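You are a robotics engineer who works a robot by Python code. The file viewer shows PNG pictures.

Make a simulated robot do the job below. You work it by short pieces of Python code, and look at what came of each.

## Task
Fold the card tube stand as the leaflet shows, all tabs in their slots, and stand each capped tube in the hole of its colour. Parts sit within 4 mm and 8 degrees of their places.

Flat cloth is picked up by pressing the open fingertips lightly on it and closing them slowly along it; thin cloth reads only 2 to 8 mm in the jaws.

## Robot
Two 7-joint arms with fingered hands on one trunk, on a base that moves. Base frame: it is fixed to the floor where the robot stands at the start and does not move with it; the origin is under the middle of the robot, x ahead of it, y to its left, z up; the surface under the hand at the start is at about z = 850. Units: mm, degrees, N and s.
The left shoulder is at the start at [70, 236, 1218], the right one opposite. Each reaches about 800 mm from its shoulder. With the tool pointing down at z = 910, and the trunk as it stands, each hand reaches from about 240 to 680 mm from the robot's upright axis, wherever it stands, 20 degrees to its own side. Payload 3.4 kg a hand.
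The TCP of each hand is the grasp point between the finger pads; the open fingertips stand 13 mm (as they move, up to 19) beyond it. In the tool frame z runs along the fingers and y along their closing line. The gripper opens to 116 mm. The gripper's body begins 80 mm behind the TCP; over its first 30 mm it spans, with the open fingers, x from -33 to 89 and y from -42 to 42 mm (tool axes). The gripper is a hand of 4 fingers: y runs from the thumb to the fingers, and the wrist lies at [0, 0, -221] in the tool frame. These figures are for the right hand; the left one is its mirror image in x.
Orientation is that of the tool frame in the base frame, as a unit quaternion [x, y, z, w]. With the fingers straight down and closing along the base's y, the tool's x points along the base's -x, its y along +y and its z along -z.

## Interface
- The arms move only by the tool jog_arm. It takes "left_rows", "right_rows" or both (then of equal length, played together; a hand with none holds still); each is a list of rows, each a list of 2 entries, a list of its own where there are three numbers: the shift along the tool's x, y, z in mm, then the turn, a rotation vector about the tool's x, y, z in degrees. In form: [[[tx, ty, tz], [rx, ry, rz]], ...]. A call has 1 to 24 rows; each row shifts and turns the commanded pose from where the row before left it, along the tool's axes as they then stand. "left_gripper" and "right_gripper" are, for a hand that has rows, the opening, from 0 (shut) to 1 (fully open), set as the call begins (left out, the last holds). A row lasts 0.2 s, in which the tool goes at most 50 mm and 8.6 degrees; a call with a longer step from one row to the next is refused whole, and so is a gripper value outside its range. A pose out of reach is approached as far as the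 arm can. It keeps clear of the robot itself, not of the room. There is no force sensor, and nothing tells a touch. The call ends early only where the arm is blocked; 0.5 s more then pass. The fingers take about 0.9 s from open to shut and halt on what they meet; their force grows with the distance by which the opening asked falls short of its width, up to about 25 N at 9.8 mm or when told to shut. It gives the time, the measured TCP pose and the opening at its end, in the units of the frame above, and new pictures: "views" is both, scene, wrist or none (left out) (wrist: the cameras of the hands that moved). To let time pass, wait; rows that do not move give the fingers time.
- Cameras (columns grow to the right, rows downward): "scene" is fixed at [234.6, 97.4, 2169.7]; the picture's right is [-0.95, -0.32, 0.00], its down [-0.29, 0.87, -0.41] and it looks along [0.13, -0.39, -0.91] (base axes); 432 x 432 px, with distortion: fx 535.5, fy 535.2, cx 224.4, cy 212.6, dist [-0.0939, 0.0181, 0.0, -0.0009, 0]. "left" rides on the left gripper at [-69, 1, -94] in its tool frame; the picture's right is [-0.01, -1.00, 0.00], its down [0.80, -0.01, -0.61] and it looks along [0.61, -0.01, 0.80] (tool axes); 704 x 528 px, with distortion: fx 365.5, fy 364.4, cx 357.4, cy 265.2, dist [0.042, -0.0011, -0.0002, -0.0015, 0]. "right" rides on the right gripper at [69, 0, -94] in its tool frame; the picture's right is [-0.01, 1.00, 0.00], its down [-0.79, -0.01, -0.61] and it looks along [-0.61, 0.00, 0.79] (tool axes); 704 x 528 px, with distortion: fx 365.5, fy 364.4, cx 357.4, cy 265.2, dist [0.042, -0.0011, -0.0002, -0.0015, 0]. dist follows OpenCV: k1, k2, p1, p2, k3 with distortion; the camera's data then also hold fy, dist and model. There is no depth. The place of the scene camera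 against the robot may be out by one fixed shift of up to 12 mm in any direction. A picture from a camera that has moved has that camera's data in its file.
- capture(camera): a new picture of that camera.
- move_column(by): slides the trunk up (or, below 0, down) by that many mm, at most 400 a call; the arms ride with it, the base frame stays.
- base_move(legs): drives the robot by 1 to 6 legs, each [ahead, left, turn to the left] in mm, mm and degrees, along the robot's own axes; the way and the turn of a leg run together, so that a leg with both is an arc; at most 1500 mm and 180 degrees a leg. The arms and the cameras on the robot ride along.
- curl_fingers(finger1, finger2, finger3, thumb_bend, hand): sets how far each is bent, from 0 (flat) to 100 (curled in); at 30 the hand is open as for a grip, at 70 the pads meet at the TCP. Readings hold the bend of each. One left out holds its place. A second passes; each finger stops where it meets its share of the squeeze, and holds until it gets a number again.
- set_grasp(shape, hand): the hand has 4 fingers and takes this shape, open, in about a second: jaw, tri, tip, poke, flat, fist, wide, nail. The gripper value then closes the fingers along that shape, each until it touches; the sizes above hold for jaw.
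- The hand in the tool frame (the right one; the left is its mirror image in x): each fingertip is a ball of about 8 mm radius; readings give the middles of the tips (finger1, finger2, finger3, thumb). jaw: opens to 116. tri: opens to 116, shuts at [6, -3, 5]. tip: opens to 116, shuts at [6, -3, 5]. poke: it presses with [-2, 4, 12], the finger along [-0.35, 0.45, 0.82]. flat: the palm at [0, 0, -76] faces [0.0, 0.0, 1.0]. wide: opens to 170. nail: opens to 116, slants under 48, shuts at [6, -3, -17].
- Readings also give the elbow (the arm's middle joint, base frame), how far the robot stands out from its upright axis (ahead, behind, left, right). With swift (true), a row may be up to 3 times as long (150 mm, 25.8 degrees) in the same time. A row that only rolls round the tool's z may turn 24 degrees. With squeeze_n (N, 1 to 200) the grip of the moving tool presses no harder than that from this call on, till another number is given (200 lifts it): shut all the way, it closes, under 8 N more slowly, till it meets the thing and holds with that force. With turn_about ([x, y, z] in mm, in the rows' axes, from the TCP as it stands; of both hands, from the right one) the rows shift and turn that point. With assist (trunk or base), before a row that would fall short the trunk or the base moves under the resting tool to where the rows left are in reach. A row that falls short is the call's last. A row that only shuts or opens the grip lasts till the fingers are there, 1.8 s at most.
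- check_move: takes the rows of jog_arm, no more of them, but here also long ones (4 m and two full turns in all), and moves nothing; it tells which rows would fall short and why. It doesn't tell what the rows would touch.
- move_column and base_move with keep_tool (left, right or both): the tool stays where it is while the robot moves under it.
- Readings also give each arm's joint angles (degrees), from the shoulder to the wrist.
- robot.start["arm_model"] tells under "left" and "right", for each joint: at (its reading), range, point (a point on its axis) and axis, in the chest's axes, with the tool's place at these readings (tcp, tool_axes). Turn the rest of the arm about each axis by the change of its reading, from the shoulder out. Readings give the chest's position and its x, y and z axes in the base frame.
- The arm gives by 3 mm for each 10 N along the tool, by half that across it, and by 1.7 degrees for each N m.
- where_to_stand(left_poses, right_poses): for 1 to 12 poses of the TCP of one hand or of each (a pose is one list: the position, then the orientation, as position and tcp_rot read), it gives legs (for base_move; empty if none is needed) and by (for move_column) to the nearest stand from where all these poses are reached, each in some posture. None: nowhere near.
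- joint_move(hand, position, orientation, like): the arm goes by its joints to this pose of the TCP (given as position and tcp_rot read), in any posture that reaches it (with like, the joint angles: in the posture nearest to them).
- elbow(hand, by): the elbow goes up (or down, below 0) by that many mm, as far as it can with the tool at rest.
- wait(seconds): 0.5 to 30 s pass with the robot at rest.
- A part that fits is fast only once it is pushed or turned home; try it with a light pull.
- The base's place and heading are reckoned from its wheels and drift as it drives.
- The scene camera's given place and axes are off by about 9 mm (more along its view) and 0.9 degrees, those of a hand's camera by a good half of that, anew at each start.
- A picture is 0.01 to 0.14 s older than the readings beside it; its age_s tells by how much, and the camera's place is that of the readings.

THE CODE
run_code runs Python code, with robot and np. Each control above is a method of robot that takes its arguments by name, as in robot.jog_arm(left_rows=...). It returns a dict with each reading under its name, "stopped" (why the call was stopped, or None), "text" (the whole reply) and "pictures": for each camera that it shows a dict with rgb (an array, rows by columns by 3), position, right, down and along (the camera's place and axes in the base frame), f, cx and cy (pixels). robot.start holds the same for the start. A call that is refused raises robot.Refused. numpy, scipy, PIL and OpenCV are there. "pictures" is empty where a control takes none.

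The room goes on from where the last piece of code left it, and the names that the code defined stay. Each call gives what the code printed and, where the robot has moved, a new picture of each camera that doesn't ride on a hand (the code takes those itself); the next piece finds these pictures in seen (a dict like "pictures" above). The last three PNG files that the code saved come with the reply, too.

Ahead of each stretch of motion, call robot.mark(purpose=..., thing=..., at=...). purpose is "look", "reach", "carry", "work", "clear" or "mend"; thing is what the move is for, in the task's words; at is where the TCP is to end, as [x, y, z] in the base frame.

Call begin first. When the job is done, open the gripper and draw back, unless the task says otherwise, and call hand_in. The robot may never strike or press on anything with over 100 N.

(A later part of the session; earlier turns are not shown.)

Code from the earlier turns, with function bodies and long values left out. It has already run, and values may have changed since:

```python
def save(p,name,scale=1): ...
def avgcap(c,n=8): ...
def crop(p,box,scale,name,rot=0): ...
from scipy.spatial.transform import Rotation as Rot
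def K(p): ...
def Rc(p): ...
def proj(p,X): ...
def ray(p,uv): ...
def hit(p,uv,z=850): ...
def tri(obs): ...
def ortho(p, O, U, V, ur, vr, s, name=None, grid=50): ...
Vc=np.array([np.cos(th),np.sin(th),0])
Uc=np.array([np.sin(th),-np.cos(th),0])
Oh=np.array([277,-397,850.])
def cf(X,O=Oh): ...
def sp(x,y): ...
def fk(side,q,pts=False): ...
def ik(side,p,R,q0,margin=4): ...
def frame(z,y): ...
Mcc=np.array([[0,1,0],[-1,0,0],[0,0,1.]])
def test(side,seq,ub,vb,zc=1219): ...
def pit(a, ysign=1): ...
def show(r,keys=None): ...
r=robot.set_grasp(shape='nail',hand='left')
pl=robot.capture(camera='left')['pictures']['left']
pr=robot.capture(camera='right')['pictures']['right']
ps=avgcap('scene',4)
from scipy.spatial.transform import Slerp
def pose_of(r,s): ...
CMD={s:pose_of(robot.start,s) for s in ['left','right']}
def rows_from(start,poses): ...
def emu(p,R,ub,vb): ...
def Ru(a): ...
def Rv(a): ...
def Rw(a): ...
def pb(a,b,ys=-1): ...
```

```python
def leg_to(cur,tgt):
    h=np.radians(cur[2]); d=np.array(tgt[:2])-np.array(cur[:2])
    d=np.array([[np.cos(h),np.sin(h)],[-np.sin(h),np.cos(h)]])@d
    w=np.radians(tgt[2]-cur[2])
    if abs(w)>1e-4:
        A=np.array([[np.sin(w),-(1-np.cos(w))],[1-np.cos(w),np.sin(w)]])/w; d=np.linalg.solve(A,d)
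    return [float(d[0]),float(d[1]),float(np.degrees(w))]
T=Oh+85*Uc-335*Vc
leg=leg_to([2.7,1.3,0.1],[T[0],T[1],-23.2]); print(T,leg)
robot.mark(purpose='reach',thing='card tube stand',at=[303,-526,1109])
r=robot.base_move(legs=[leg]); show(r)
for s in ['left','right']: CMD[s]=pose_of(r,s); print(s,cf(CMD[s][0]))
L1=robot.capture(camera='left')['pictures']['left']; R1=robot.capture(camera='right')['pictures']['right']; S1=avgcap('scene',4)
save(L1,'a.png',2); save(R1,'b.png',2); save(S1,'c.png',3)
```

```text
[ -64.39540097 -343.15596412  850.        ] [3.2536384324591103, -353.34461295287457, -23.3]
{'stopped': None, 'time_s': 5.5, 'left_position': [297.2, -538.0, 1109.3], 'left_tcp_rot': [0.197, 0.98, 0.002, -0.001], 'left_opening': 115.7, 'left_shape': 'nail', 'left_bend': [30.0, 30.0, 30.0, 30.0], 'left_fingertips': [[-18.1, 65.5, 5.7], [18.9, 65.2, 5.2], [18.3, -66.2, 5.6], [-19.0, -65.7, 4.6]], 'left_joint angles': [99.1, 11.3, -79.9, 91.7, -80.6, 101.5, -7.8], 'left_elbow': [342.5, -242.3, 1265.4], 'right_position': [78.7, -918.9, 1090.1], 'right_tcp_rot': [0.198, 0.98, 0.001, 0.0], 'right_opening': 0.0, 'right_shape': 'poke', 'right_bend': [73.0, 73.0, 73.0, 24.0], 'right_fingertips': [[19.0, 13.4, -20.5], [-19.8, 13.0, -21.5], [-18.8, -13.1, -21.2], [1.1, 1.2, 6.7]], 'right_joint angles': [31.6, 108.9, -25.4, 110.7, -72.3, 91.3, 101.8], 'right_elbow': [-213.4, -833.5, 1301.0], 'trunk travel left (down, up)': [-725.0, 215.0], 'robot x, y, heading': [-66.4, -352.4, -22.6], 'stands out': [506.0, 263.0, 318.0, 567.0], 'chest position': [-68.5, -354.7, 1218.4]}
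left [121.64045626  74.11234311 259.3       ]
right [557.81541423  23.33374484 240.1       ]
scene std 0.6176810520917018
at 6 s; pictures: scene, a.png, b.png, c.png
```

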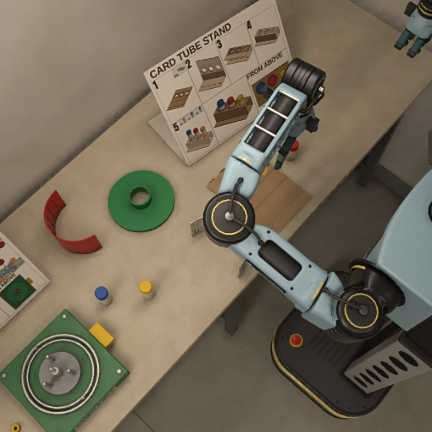

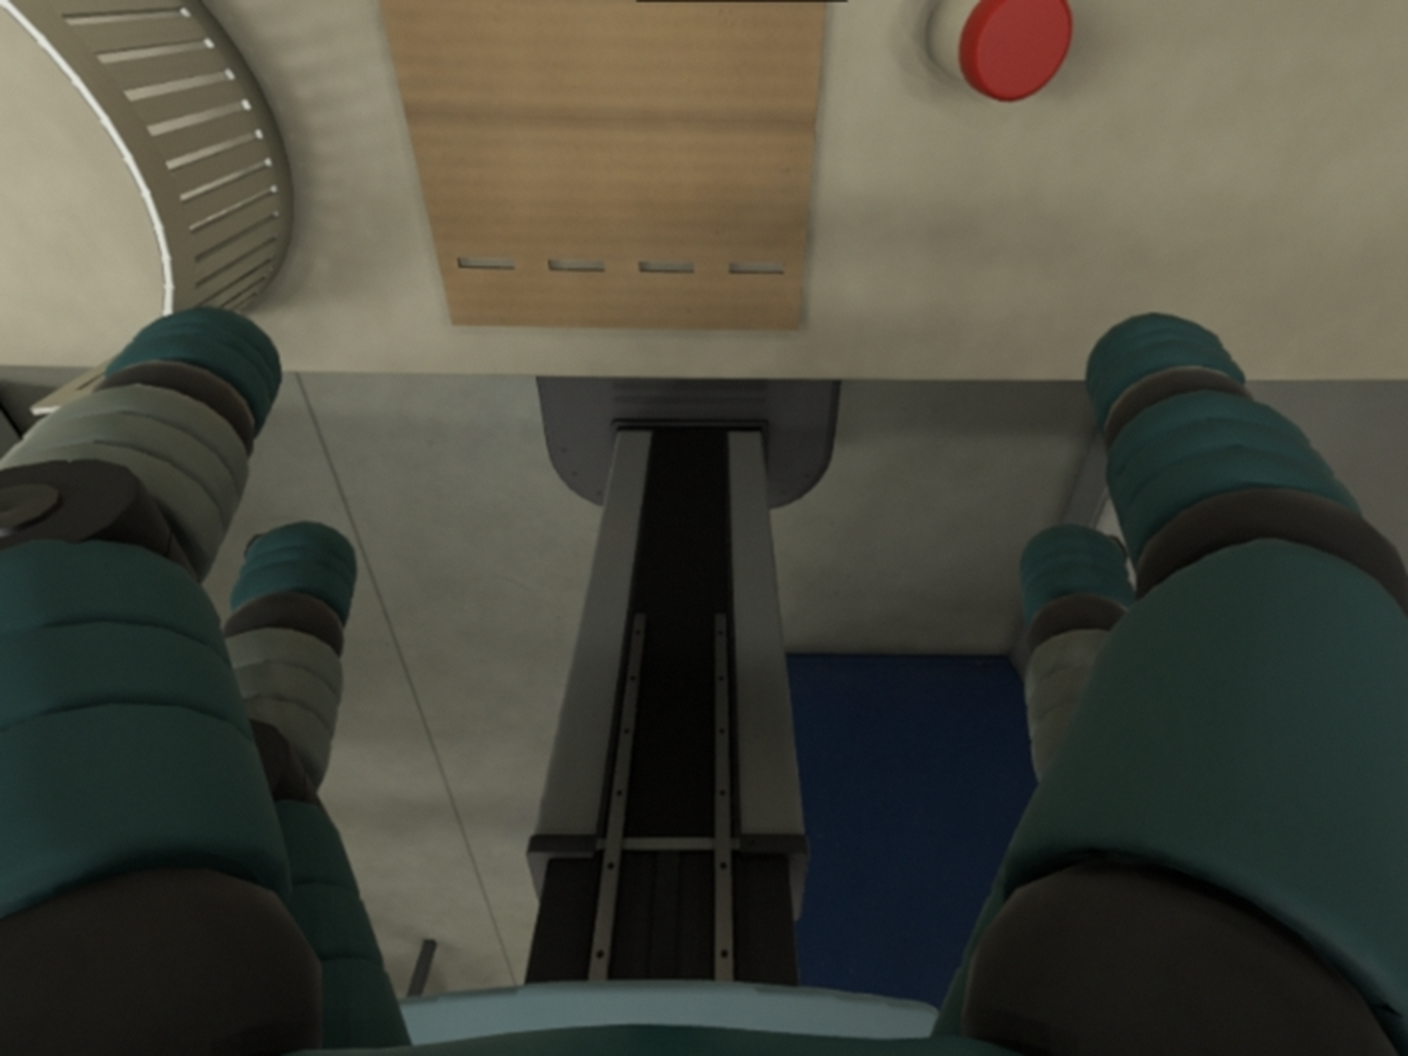

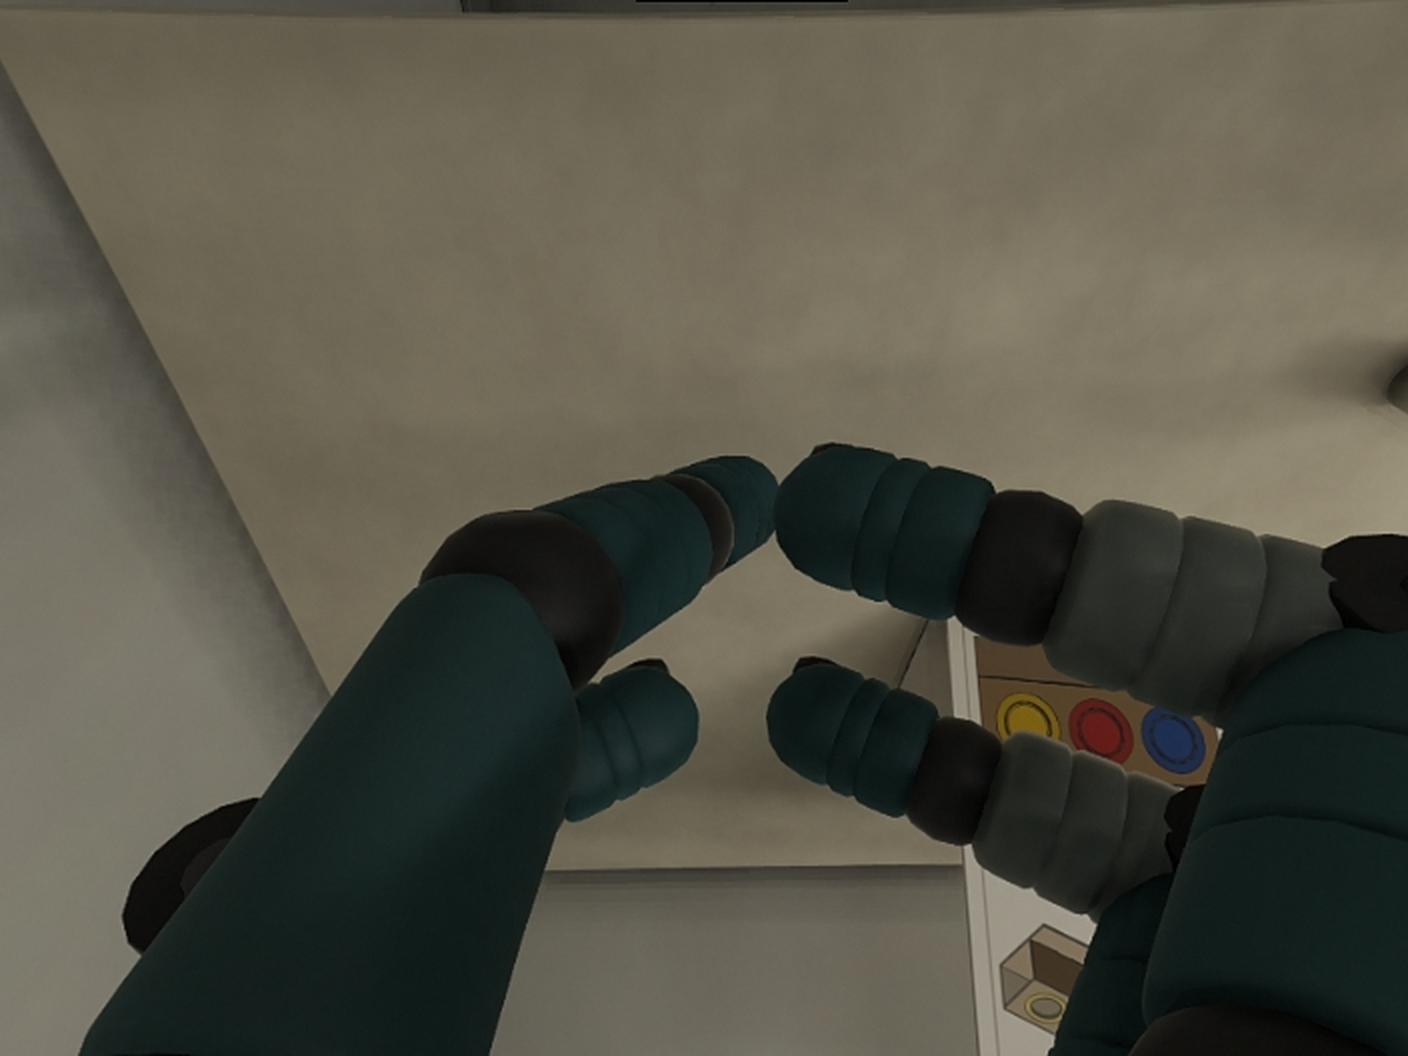

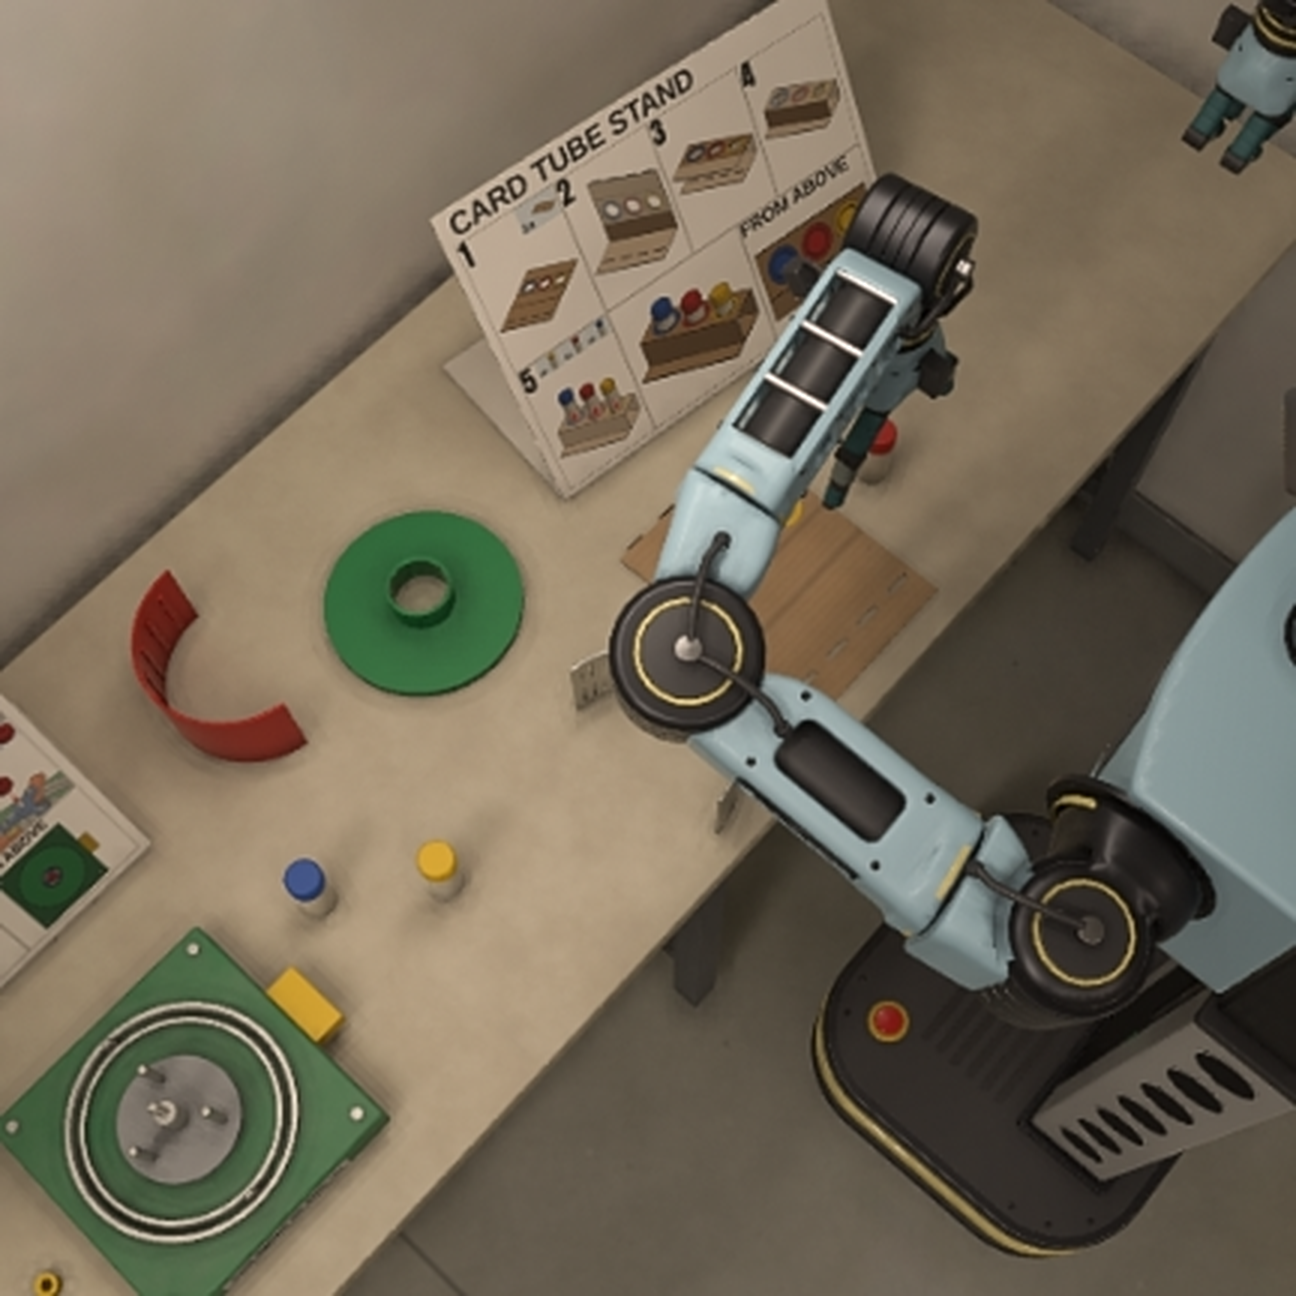

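```python
_=ortho(L1,Oh+[0,0,3],Uc,Vc,(-70,260),(-45,150),4.5,'a.png',20)
crop(L1,(215,110,415,175),7,'b.png')
crop(R1,(330,200,500,420),6,'c.png')
```

```text
at 6 s; pictures: a.png, b.png, c.png
```

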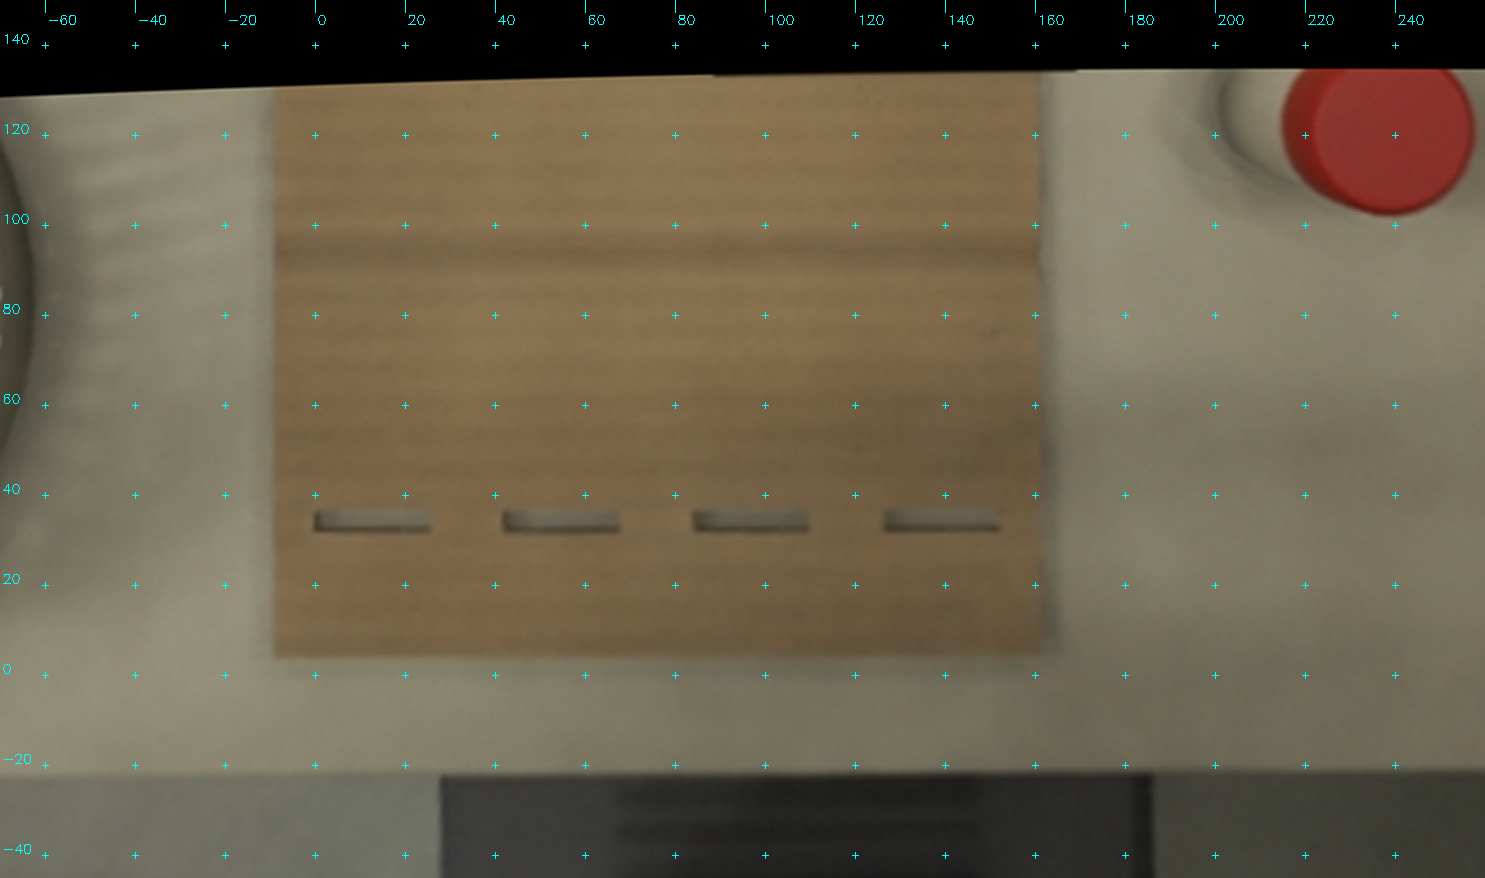

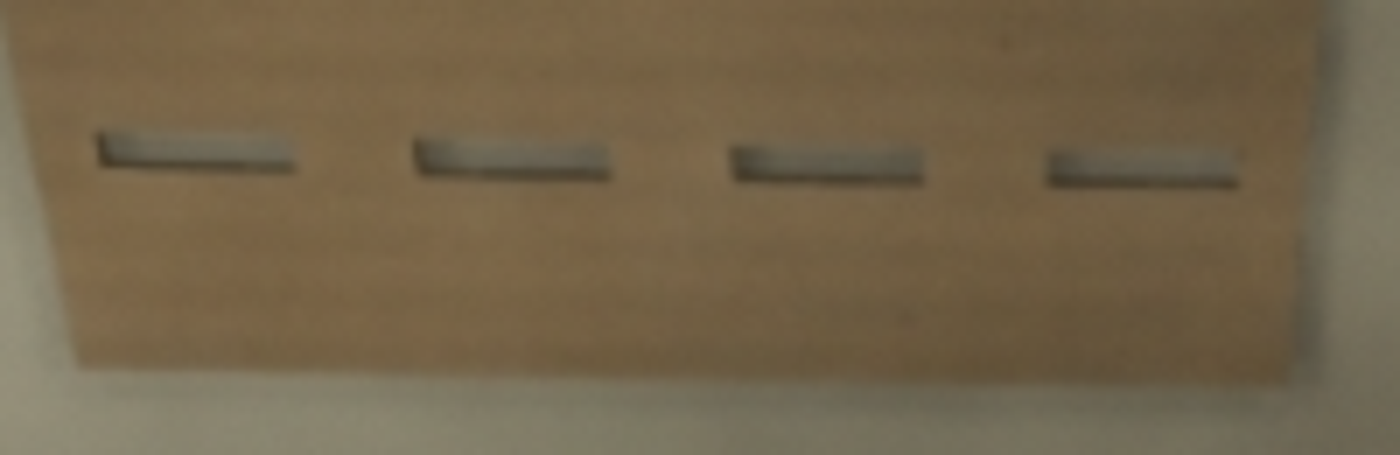

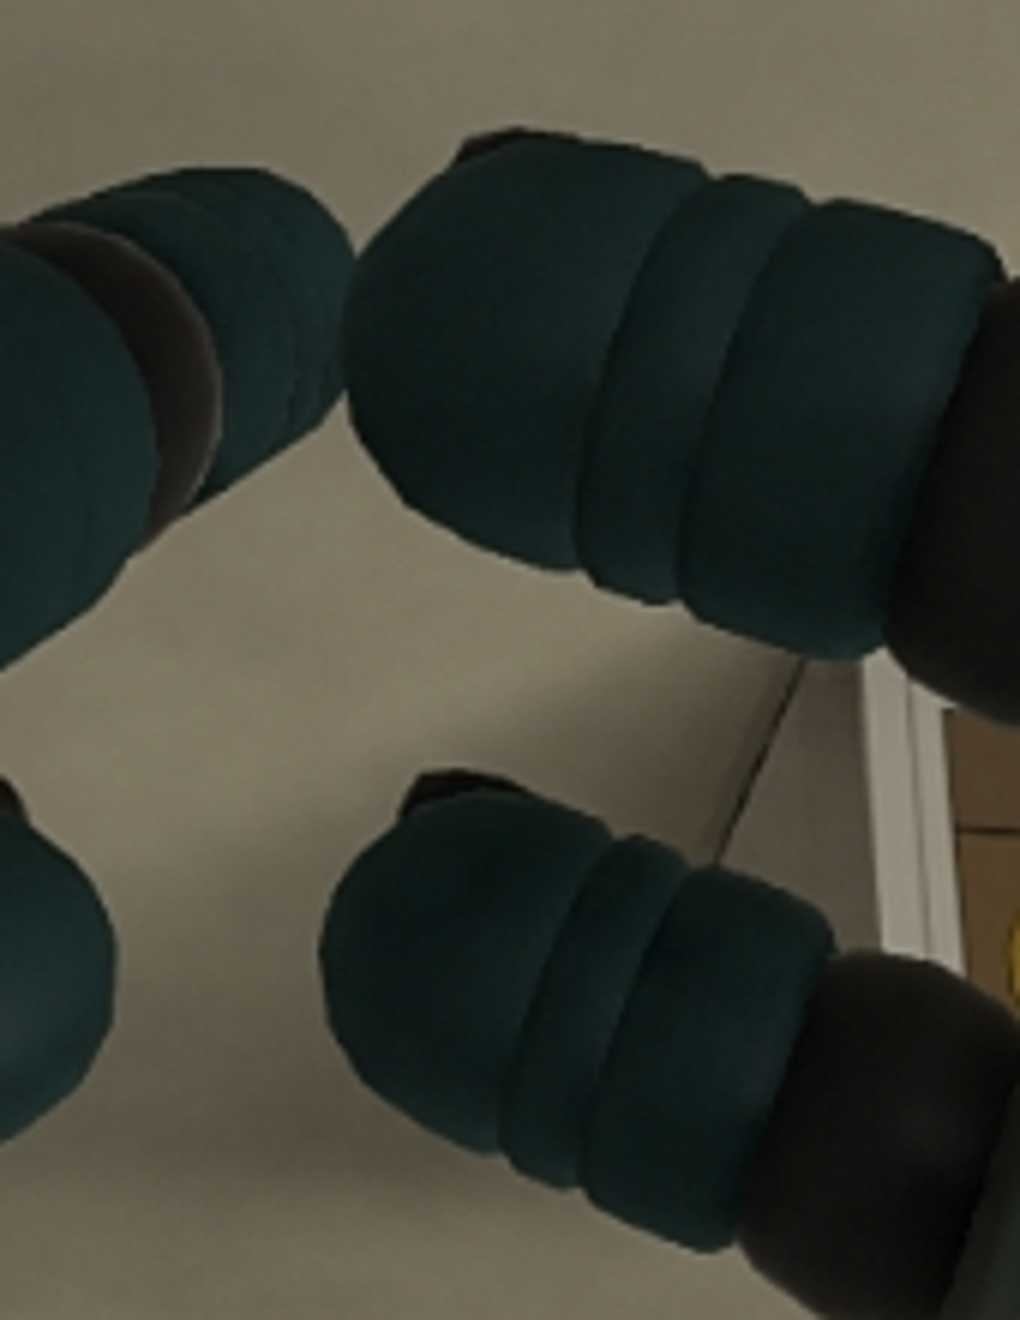

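```python
W=np.array([0,0,1.])
Oc=Oh-10.5*Uc+4.0*Vc
Mw=np.c_[Uc,Vc,W]
def toW(p,R): return Oc+Mw@np.array(p,float),Mw@R
def toC(p,R): return Mw.T@(np.array(p,float)-Oc),Mw.T@R
def chk(left=None,right=None):
    kw={}
    if left: kw['left_rows']=rows_from(CMD['left'],[toW(*x) for x in left])
    if right: kw['right_rows']=rows_from(CMD['right'],[toW(*x) for x in right])
    c=robot.check_move(**kw); print(c['text']); return c
Rh=Rv(-3)@frame([0,0,-1],[-1,0,0]); print(Rh@[19,95,-14],Rh@[19,-95,-14])
for u in [87,108,129]:
    print(u); c=chk(left=[((u,200,120),pit(0,-1)),((u,222,40),pit(-5,-1)),((u,222,-8),pit(-5,-1)),((u,190,100),pit(0,-1)),((u,89,135),pit(20,-1)),((u,60,130),pit(45,-1)),((u,55,120),pit(65,-1)),((u,58,20),pit(0,-1))])
c=chk(left=[((108,200,120),pit(0,-1)),((108,222,40),pit(-5,-1))],right=[((300,61,150),Rh),((258,61,0),Rh)])
print(c.keys())
```

```text
[-95.60250919 -19.           9.00889764] [ 94.13710241 -19.          18.95272933]
87
every row is in reach
left fingertips at the last pose, as now bent (base frame): [[251.0, -447.0, 865.0], [236.0, -481.0, 865.0], [357.0, -534.0, 865.0], [372.0, -499.0, 865.0]]
108
left hand would fall short: row 3 (row 3: the arm is stretched; short by 22.0 mm and 0.0 degrees; another posture of the arm reaches the last pose; with assist the robot looks for a place from which the rows are in reach)
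left fingertips at the last pose, as now bent (base frame): [[242.0, -466.0, 865.0], [227.0, -501.0, 865.0], [349.0, -553.0, 865.0], [364.0, -518.0, 865.0]]
129
left hand would fall short: row 2, 3 (row 2: joint 2 at its end (1 is at the shoulder); short by 5.0 mm and 0.0 degrees; another posture of the arm reaches the last pose; with assist the robot looks for a place from which the rows are in reach)
left fingertips at the last pose, as now bent (base frame): [[234.0, -485.0, 865.0], [219.0, -520.0, 865.0], [340.0, -572.0, 865.0], [355.0, -537.0, 865.0]]
every row is in reach
left fingertips at the last pose, as now bent (base frame): [[393.0, -531.0, 891.0], [378.0, -566.0, 891.0], [499.0, -618.0, 880.0], [514.0, -583.0, 880.0]]
right fingertips at the last pose, as now bent (base frame): [[226.0, -627.0, 871.0], [261.0, -642.0, 871.0], [251.0, -666.0, 872.0], [238.0, -647.0, 845.0]]
dict_keys(['stopped', 'text', 'every row is in reach', 'left fingertips at the last pose, as now bent (base frame)', 'right fingertips at the last pose, as now bent (base frame)', 'pictures'])
at 6 s; pictures: scene
```

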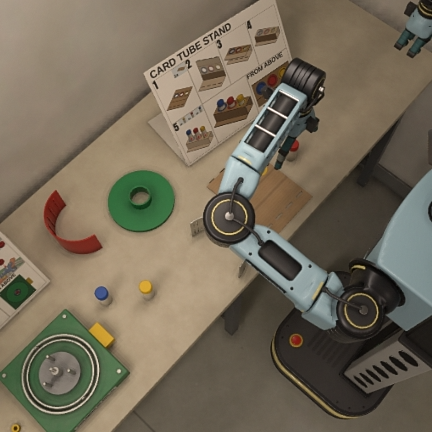

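```python
for dz in [40,70]:
  for u in [87,108]:
    seq=[((u,200,120),pit(0,-1)),((u,228,40),pit(-8,-1)),((u,228,-10),pit(-8,-1)),((u,190,100),pit(0,-1)),((u,89,135),pit(20,-1)),((u,60,130),pit(45,-1)),((u,55,120),pit(65,-1)),((u,55,100),pit(30,-1)),((u,58,20),pit(0,-1))]
    seq=[(np.array(p)+[0,0,dz],R) for p,R in seq]
    c=robot.check_move(left_rows=rows_from(CMD['left'],[toW(*x) for x in seq])); print(dz,u,c['text'].split('\n')[0])
```

```text
40 87 left hand would fall short: row 3 (row 3: the arm is stretched; short by 23.0 mm and 0.0 degrees; another posture of the arm reaches the last pose; with assist the robot looks for a place from which the rows are in reach)
40 108 left hand would fall short: row 2, 3 (row 2: the arm is stretched; short by 5.0 mm and 1.0 degrees; another posture of the arm reaches the last pose; with assist the robot looks for a place from which the rows are in reach)
70 87 every row is in reach
70 108 left hand would fall short: row 3 (row 3: the arm is stretched; short by 40.0 mm and 0.0 degrees; another posture of the arm reaches the last pose; with assist the robot looks for a place from which the rows are in reach)
at 6 s; pictures: scene
```

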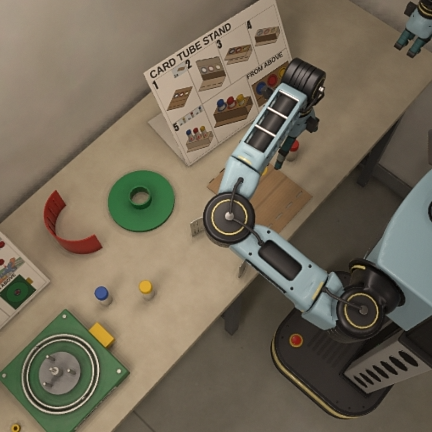

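```python
def interp(a,b,n,ease=True):
    sl=Slerp([0,1],Rot.from_matrix([a[1],b[1]])); out=[]
    for i in range(1,n+1):
        t=i/n
        if ease and n>2: t=0.5*t+0.5*(1-np.cos(np.pi*t))/2
        out.append((np.array(a[0])*(1-t)+np.array(b[0])*t,sl(min(t,1)).as_matrix()))
    return out
def nsteps(a,b,vs=35,ws=6):
    return int(max(1,np.ceil(np.linalg.norm(np.array(a[0])-np.array(b[0]))/vs),np.ceil(np.degrees(Rot.from_matrix(a[1].T@b[1]).magnitude())/ws)))
def cur(s): return toC(*CMD[s])
LOG=[]; LAST={}
def status(r,sides=('left','right')):
    for s in sides:
        p,R=toC(*pose_of(r,s)); pc,Rcm=cur(s)
        e=np.degrees(Rot.from_matrix(R@Rcm.T).as_rotvec())
        tips=np.array(r[s+'_fingertips'])
        print(s,'pos',p.round(1),'err',(p-pc).round(1),e.round(2),'open',r[s+'_opening'],'bend',r[s+'_bend'],'q',np.round(r[s+'_joint angles']).astype(int).tolist())
        print('   tips tool',tips.tolist()); print('   tips card',(p+tips@R.T).round(1).tolist())
    print('t',r['time_s'],'stopped',r['stopped'],'chest z',r['chest position'][2])
def run(left=None,right=None,lg=None,rg=None,views='wrist',quiet=False,**kw):
    # left/right: lists of card-frame poses, one per row
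    global r
    a=dict(kw)
    if left and right:
        n=max(len(left),len(right)); left=left+[left[-1]]*(n-len(left)); right=right+[right[-1]]*(n-len(right))
    if left: a['left_rows']=rows_from(CMD['left'],[toW(*x) for x in left])
    if right: a['right_rows']=rows_from(CMD['right'],[toW(*x) for x in right])
    if lg is not None: a['left_gripper']=lg
    if rg is not None: a['right_gripper']=rg
    r=robot.jog_arm(**a)
    if left: CMD['left']=toW(*left[-1])
    if right: CMD['right']=toW(*right[-1])
    if r['stopped']: print(r['text'])
    if not quiet: status(r,[s for s,x in (('left',left),('right',right)) if x])
    return r
def cap(c,n=1):
    ps=[robot.capture(camera=c) for i in range(n)]
    p=dict(ps[-1]['pictures'][c])
    if n>1: p['rgb']=np.mean([x['pictures'][c]['rgb'] for x in ps],0).round().astype(np.uint8)
    p['cam']=c
    if c!='scene': p['tcp']=pose_of(r,c)
    LOG.append(p); return p
L1['cam']='left'; L1['tcp']=CMD['left']
robot.mark(purpose='reach',thing='card tube stand (base panel and tab edge)',at=toW((87,205,90),np.eye(3))[0].round().tolist())
r=robot.set_grasp(shape='wide',hand='right')
r=robot.move_column(by=-60)
for s in ['left','right']: CMD[s]=pose_of(r,s)
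status(r)
tl=(np.array([87,205,90.]),pit(-3,-1)); tr=(np.array([268,52,100.]),Rh)
n=max(nsteps(cur('left'),tl),nsteps(cur('right'),tr)); print(n)
c=chk(interp(cur('left'),tl,n),interp(cur('right'),tr,n))
```

```text
left pos [131.1  70.6 199.6] err [0. 0. 0.] [0. 0. 0.] open 115.7 bend [30.0, 30.0, 30.0, 30.0] q [99, 11, -80, 92, -80, 102, -8]
   tips tool [[-18.1, 65.5, 5.7], [18.9, 65.2, 5.2], [18.3, -66.2, 5.6], [-19.0, -65.7, 4.6]]
   tips card [[65.4, 88.2, 194.1], [66.0, 51.2, 194.7], [197.4, 52.8, 193.8], [196.6, 90.1, 194.7]]
right pos [567.7  18.7 180.9] err [0. 0. 0.] [0. 0. 0.] open 168.7 bend [0.0, 0.0, 0.0, 0.0] q [32, 109, -25, 111, -72, 91, 102]
   tips tool [[20.0, 93.0, -11.2], [-19.0, 93.1, -12.4], [-19.1, -93.0, -12.4], [18.5, -94.8, -13.6]]
   tips card [[474.9, -1.9, 192.1], [474.5, 37.1, 193.3], [660.6, 38.3, 193.3], [662.7, 0.7, 194.5]]
t 7.7 stopped None chest z 1158.4
15
every row is in reach
left fingertips at the last pose, as now bent (base frame): [[384.0, -505.0, 938.0], [369.0, -540.0, 938.0], [490.0, -592.0, 932.0], [505.0, -557.0, 932.0]]
right fingertips at the last pose, as now bent (base frame): [[246.0, -561.0, 958.0], [281.0, -575.0, 959.0], [208.0, -746.0, 968.0], [173.0, -733.0, 969.0]]
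at 8 s; pictures: scene
```

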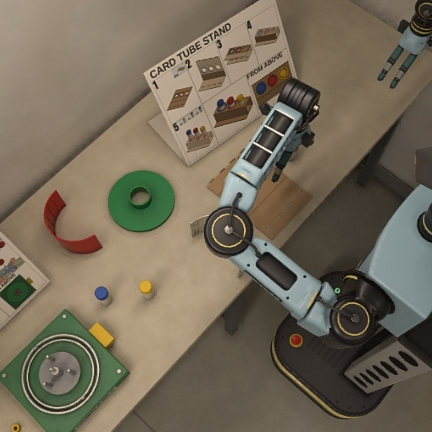

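```python
L2=cap('left')
r=run(interp(cur('left'),tl,n),interp(cur('right'),tr,n),lg=0.30)
L3=cap('left',3); R3=cap('right',3)
save(L3,'a.png',2); save(R3,'b.png',2)
```

```text
left pos [ 86.3 202.8  90. ] err [-0.7 -2.2  0. ] [-0.15  0.01 -0.06] open 35.4 bend [62.0, 62.0, 62.0, 48.0] q [91, 7, -90, 60, -87, 92, 52]
   tips tool [[-19.4, 25.3, -16.7], [19.8, 24.9, -16.5], [19.7, -24.9, -16.3], [-19.2, -24.6, -17.3]]
   tips card [[66.9, 178.4, 108.1], [106.1, 178.8, 107.8], [106.0, 228.5, 104.9], [67.1, 228.3, 105.9]]
right pos [265.9  51.2 100.1] err [-2.1 -0.8  0.1] [-0.08 -0.06  0.24] open 168.8 bend [0.0, 0.0, 0.0, 0.0] q [75, 49, -71, 123, -96, 104, 161]
   tips tool [[20.0, 93.0, -11.2], [-19.0, 93.1, -12.4], [-19.1, -93.0, -12.4], [18.5, -94.8, -13.6]]
   tips card [[172.5, 30.8, 106.4], [172.2, 69.8, 107.5], [358.0, 70.7, 117.4], [359.9, 33.1, 118.8]]
t 12.0 stopped None chest z 1158.2
at 12 s; pictures: scene, a.png, b.png
```

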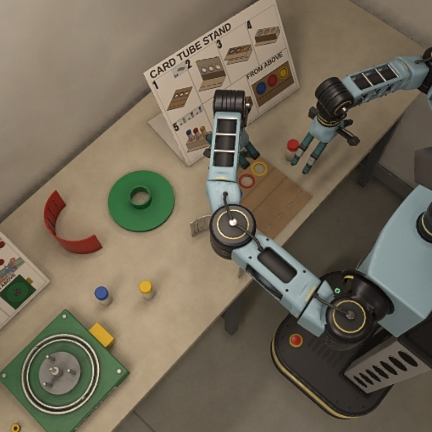

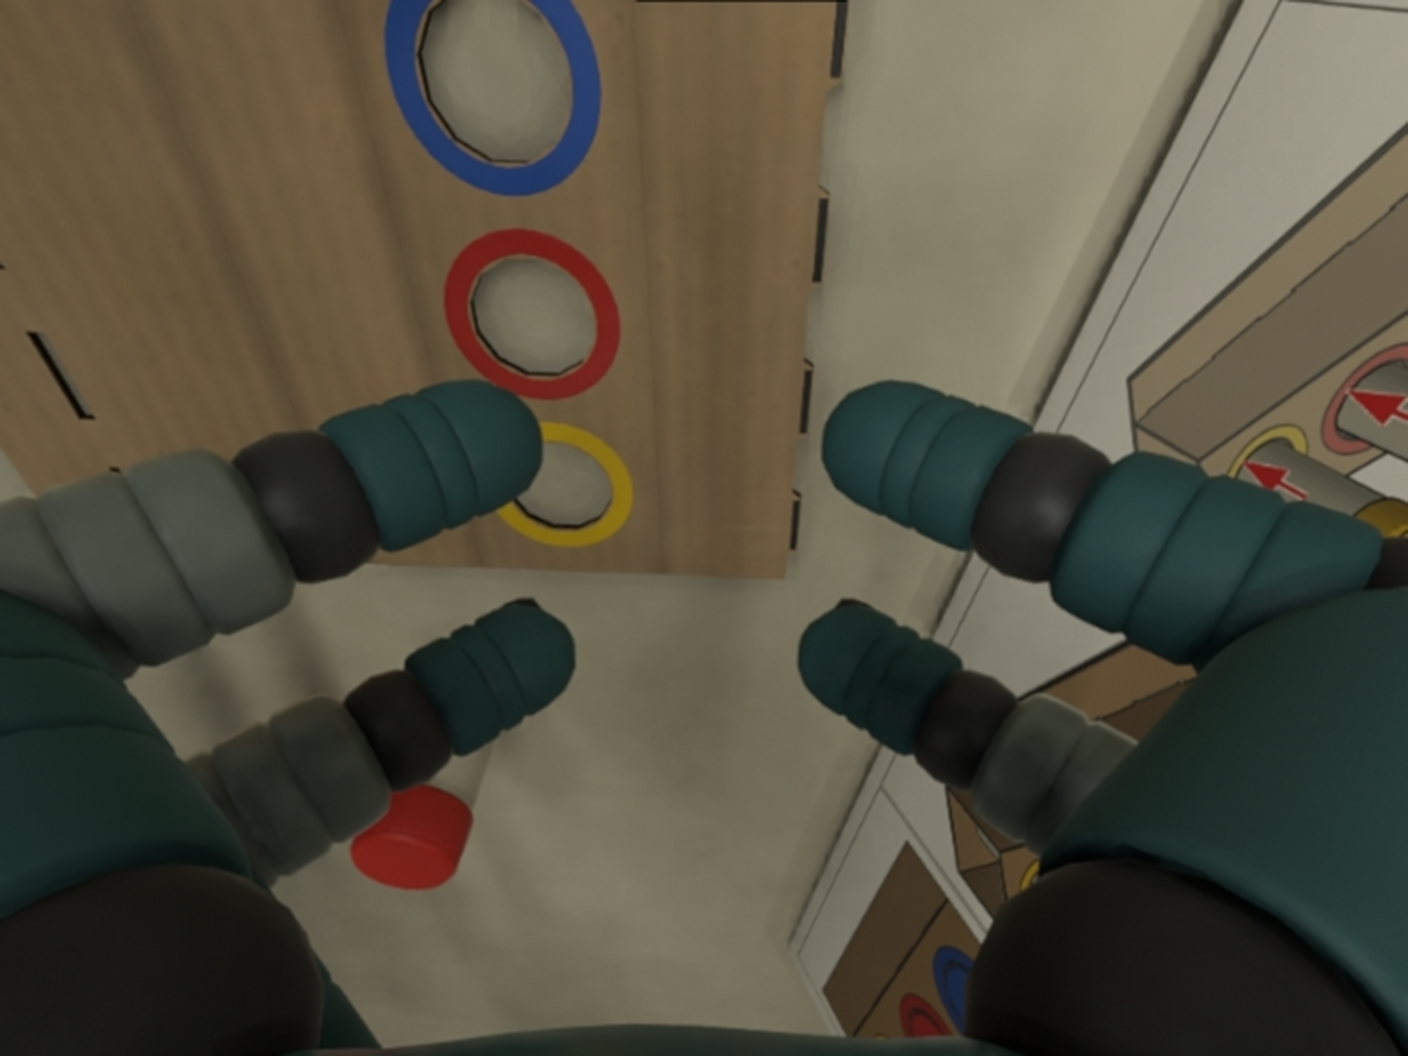

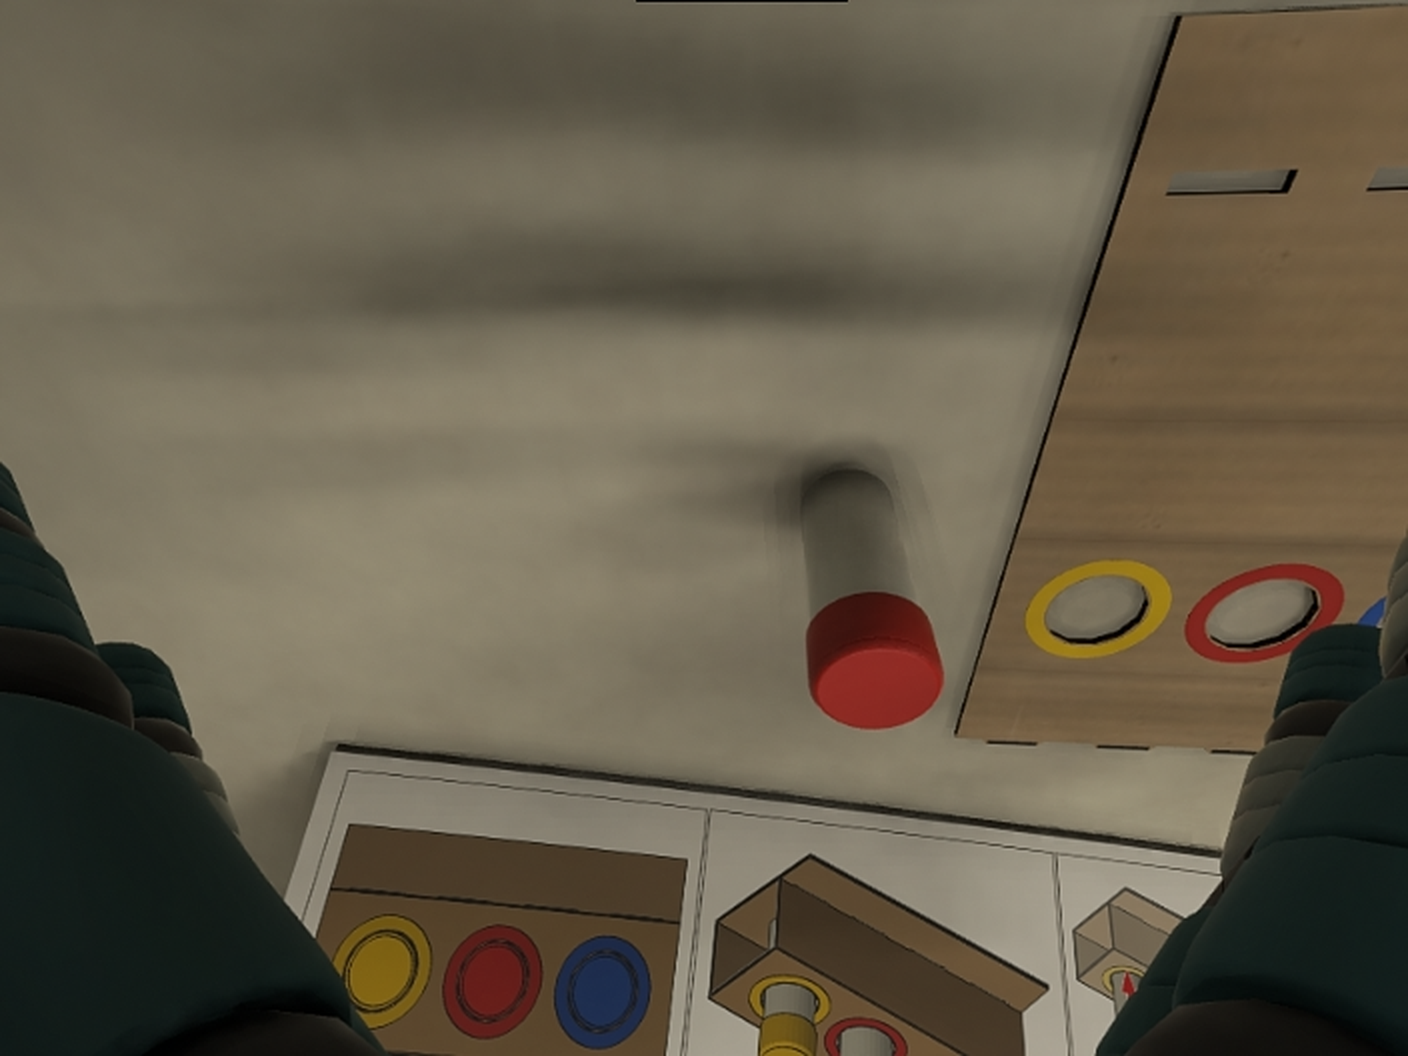

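```python
_=ortho(L3,Oc+[0,0,2],Uc,Vc,(-10,260),(-10,270),4.5,'a.png',20)
_=ortho(R3,Oc+[0,0,2],Uc,Vc,(20,280),(-10,270),4.5,'b.png',20)
crop(L3,(385,0,435,300),5,'c.png')
for s,p in (('left',L3),('right',R3)):
    T,R=p['tcp']; print(R.T@(p['position']-T),(Rc(p)@R).round(3))
```

```text
[-71.61629539   0.66712045 -94.08730618] [[-0.008 -1.     0.   ]
 [ 0.794 -0.007 -0.607]
 [ 0.607 -0.005  0.794]]
[ 69.08269993   1.54031436 -95.52056324] [[-0.009  1.    -0.002]
 [-0.795 -0.009 -0.607]
 [-0.607 -0.004  0.795]]
at 12 s; pictures: a.png, b.png, c.png
```

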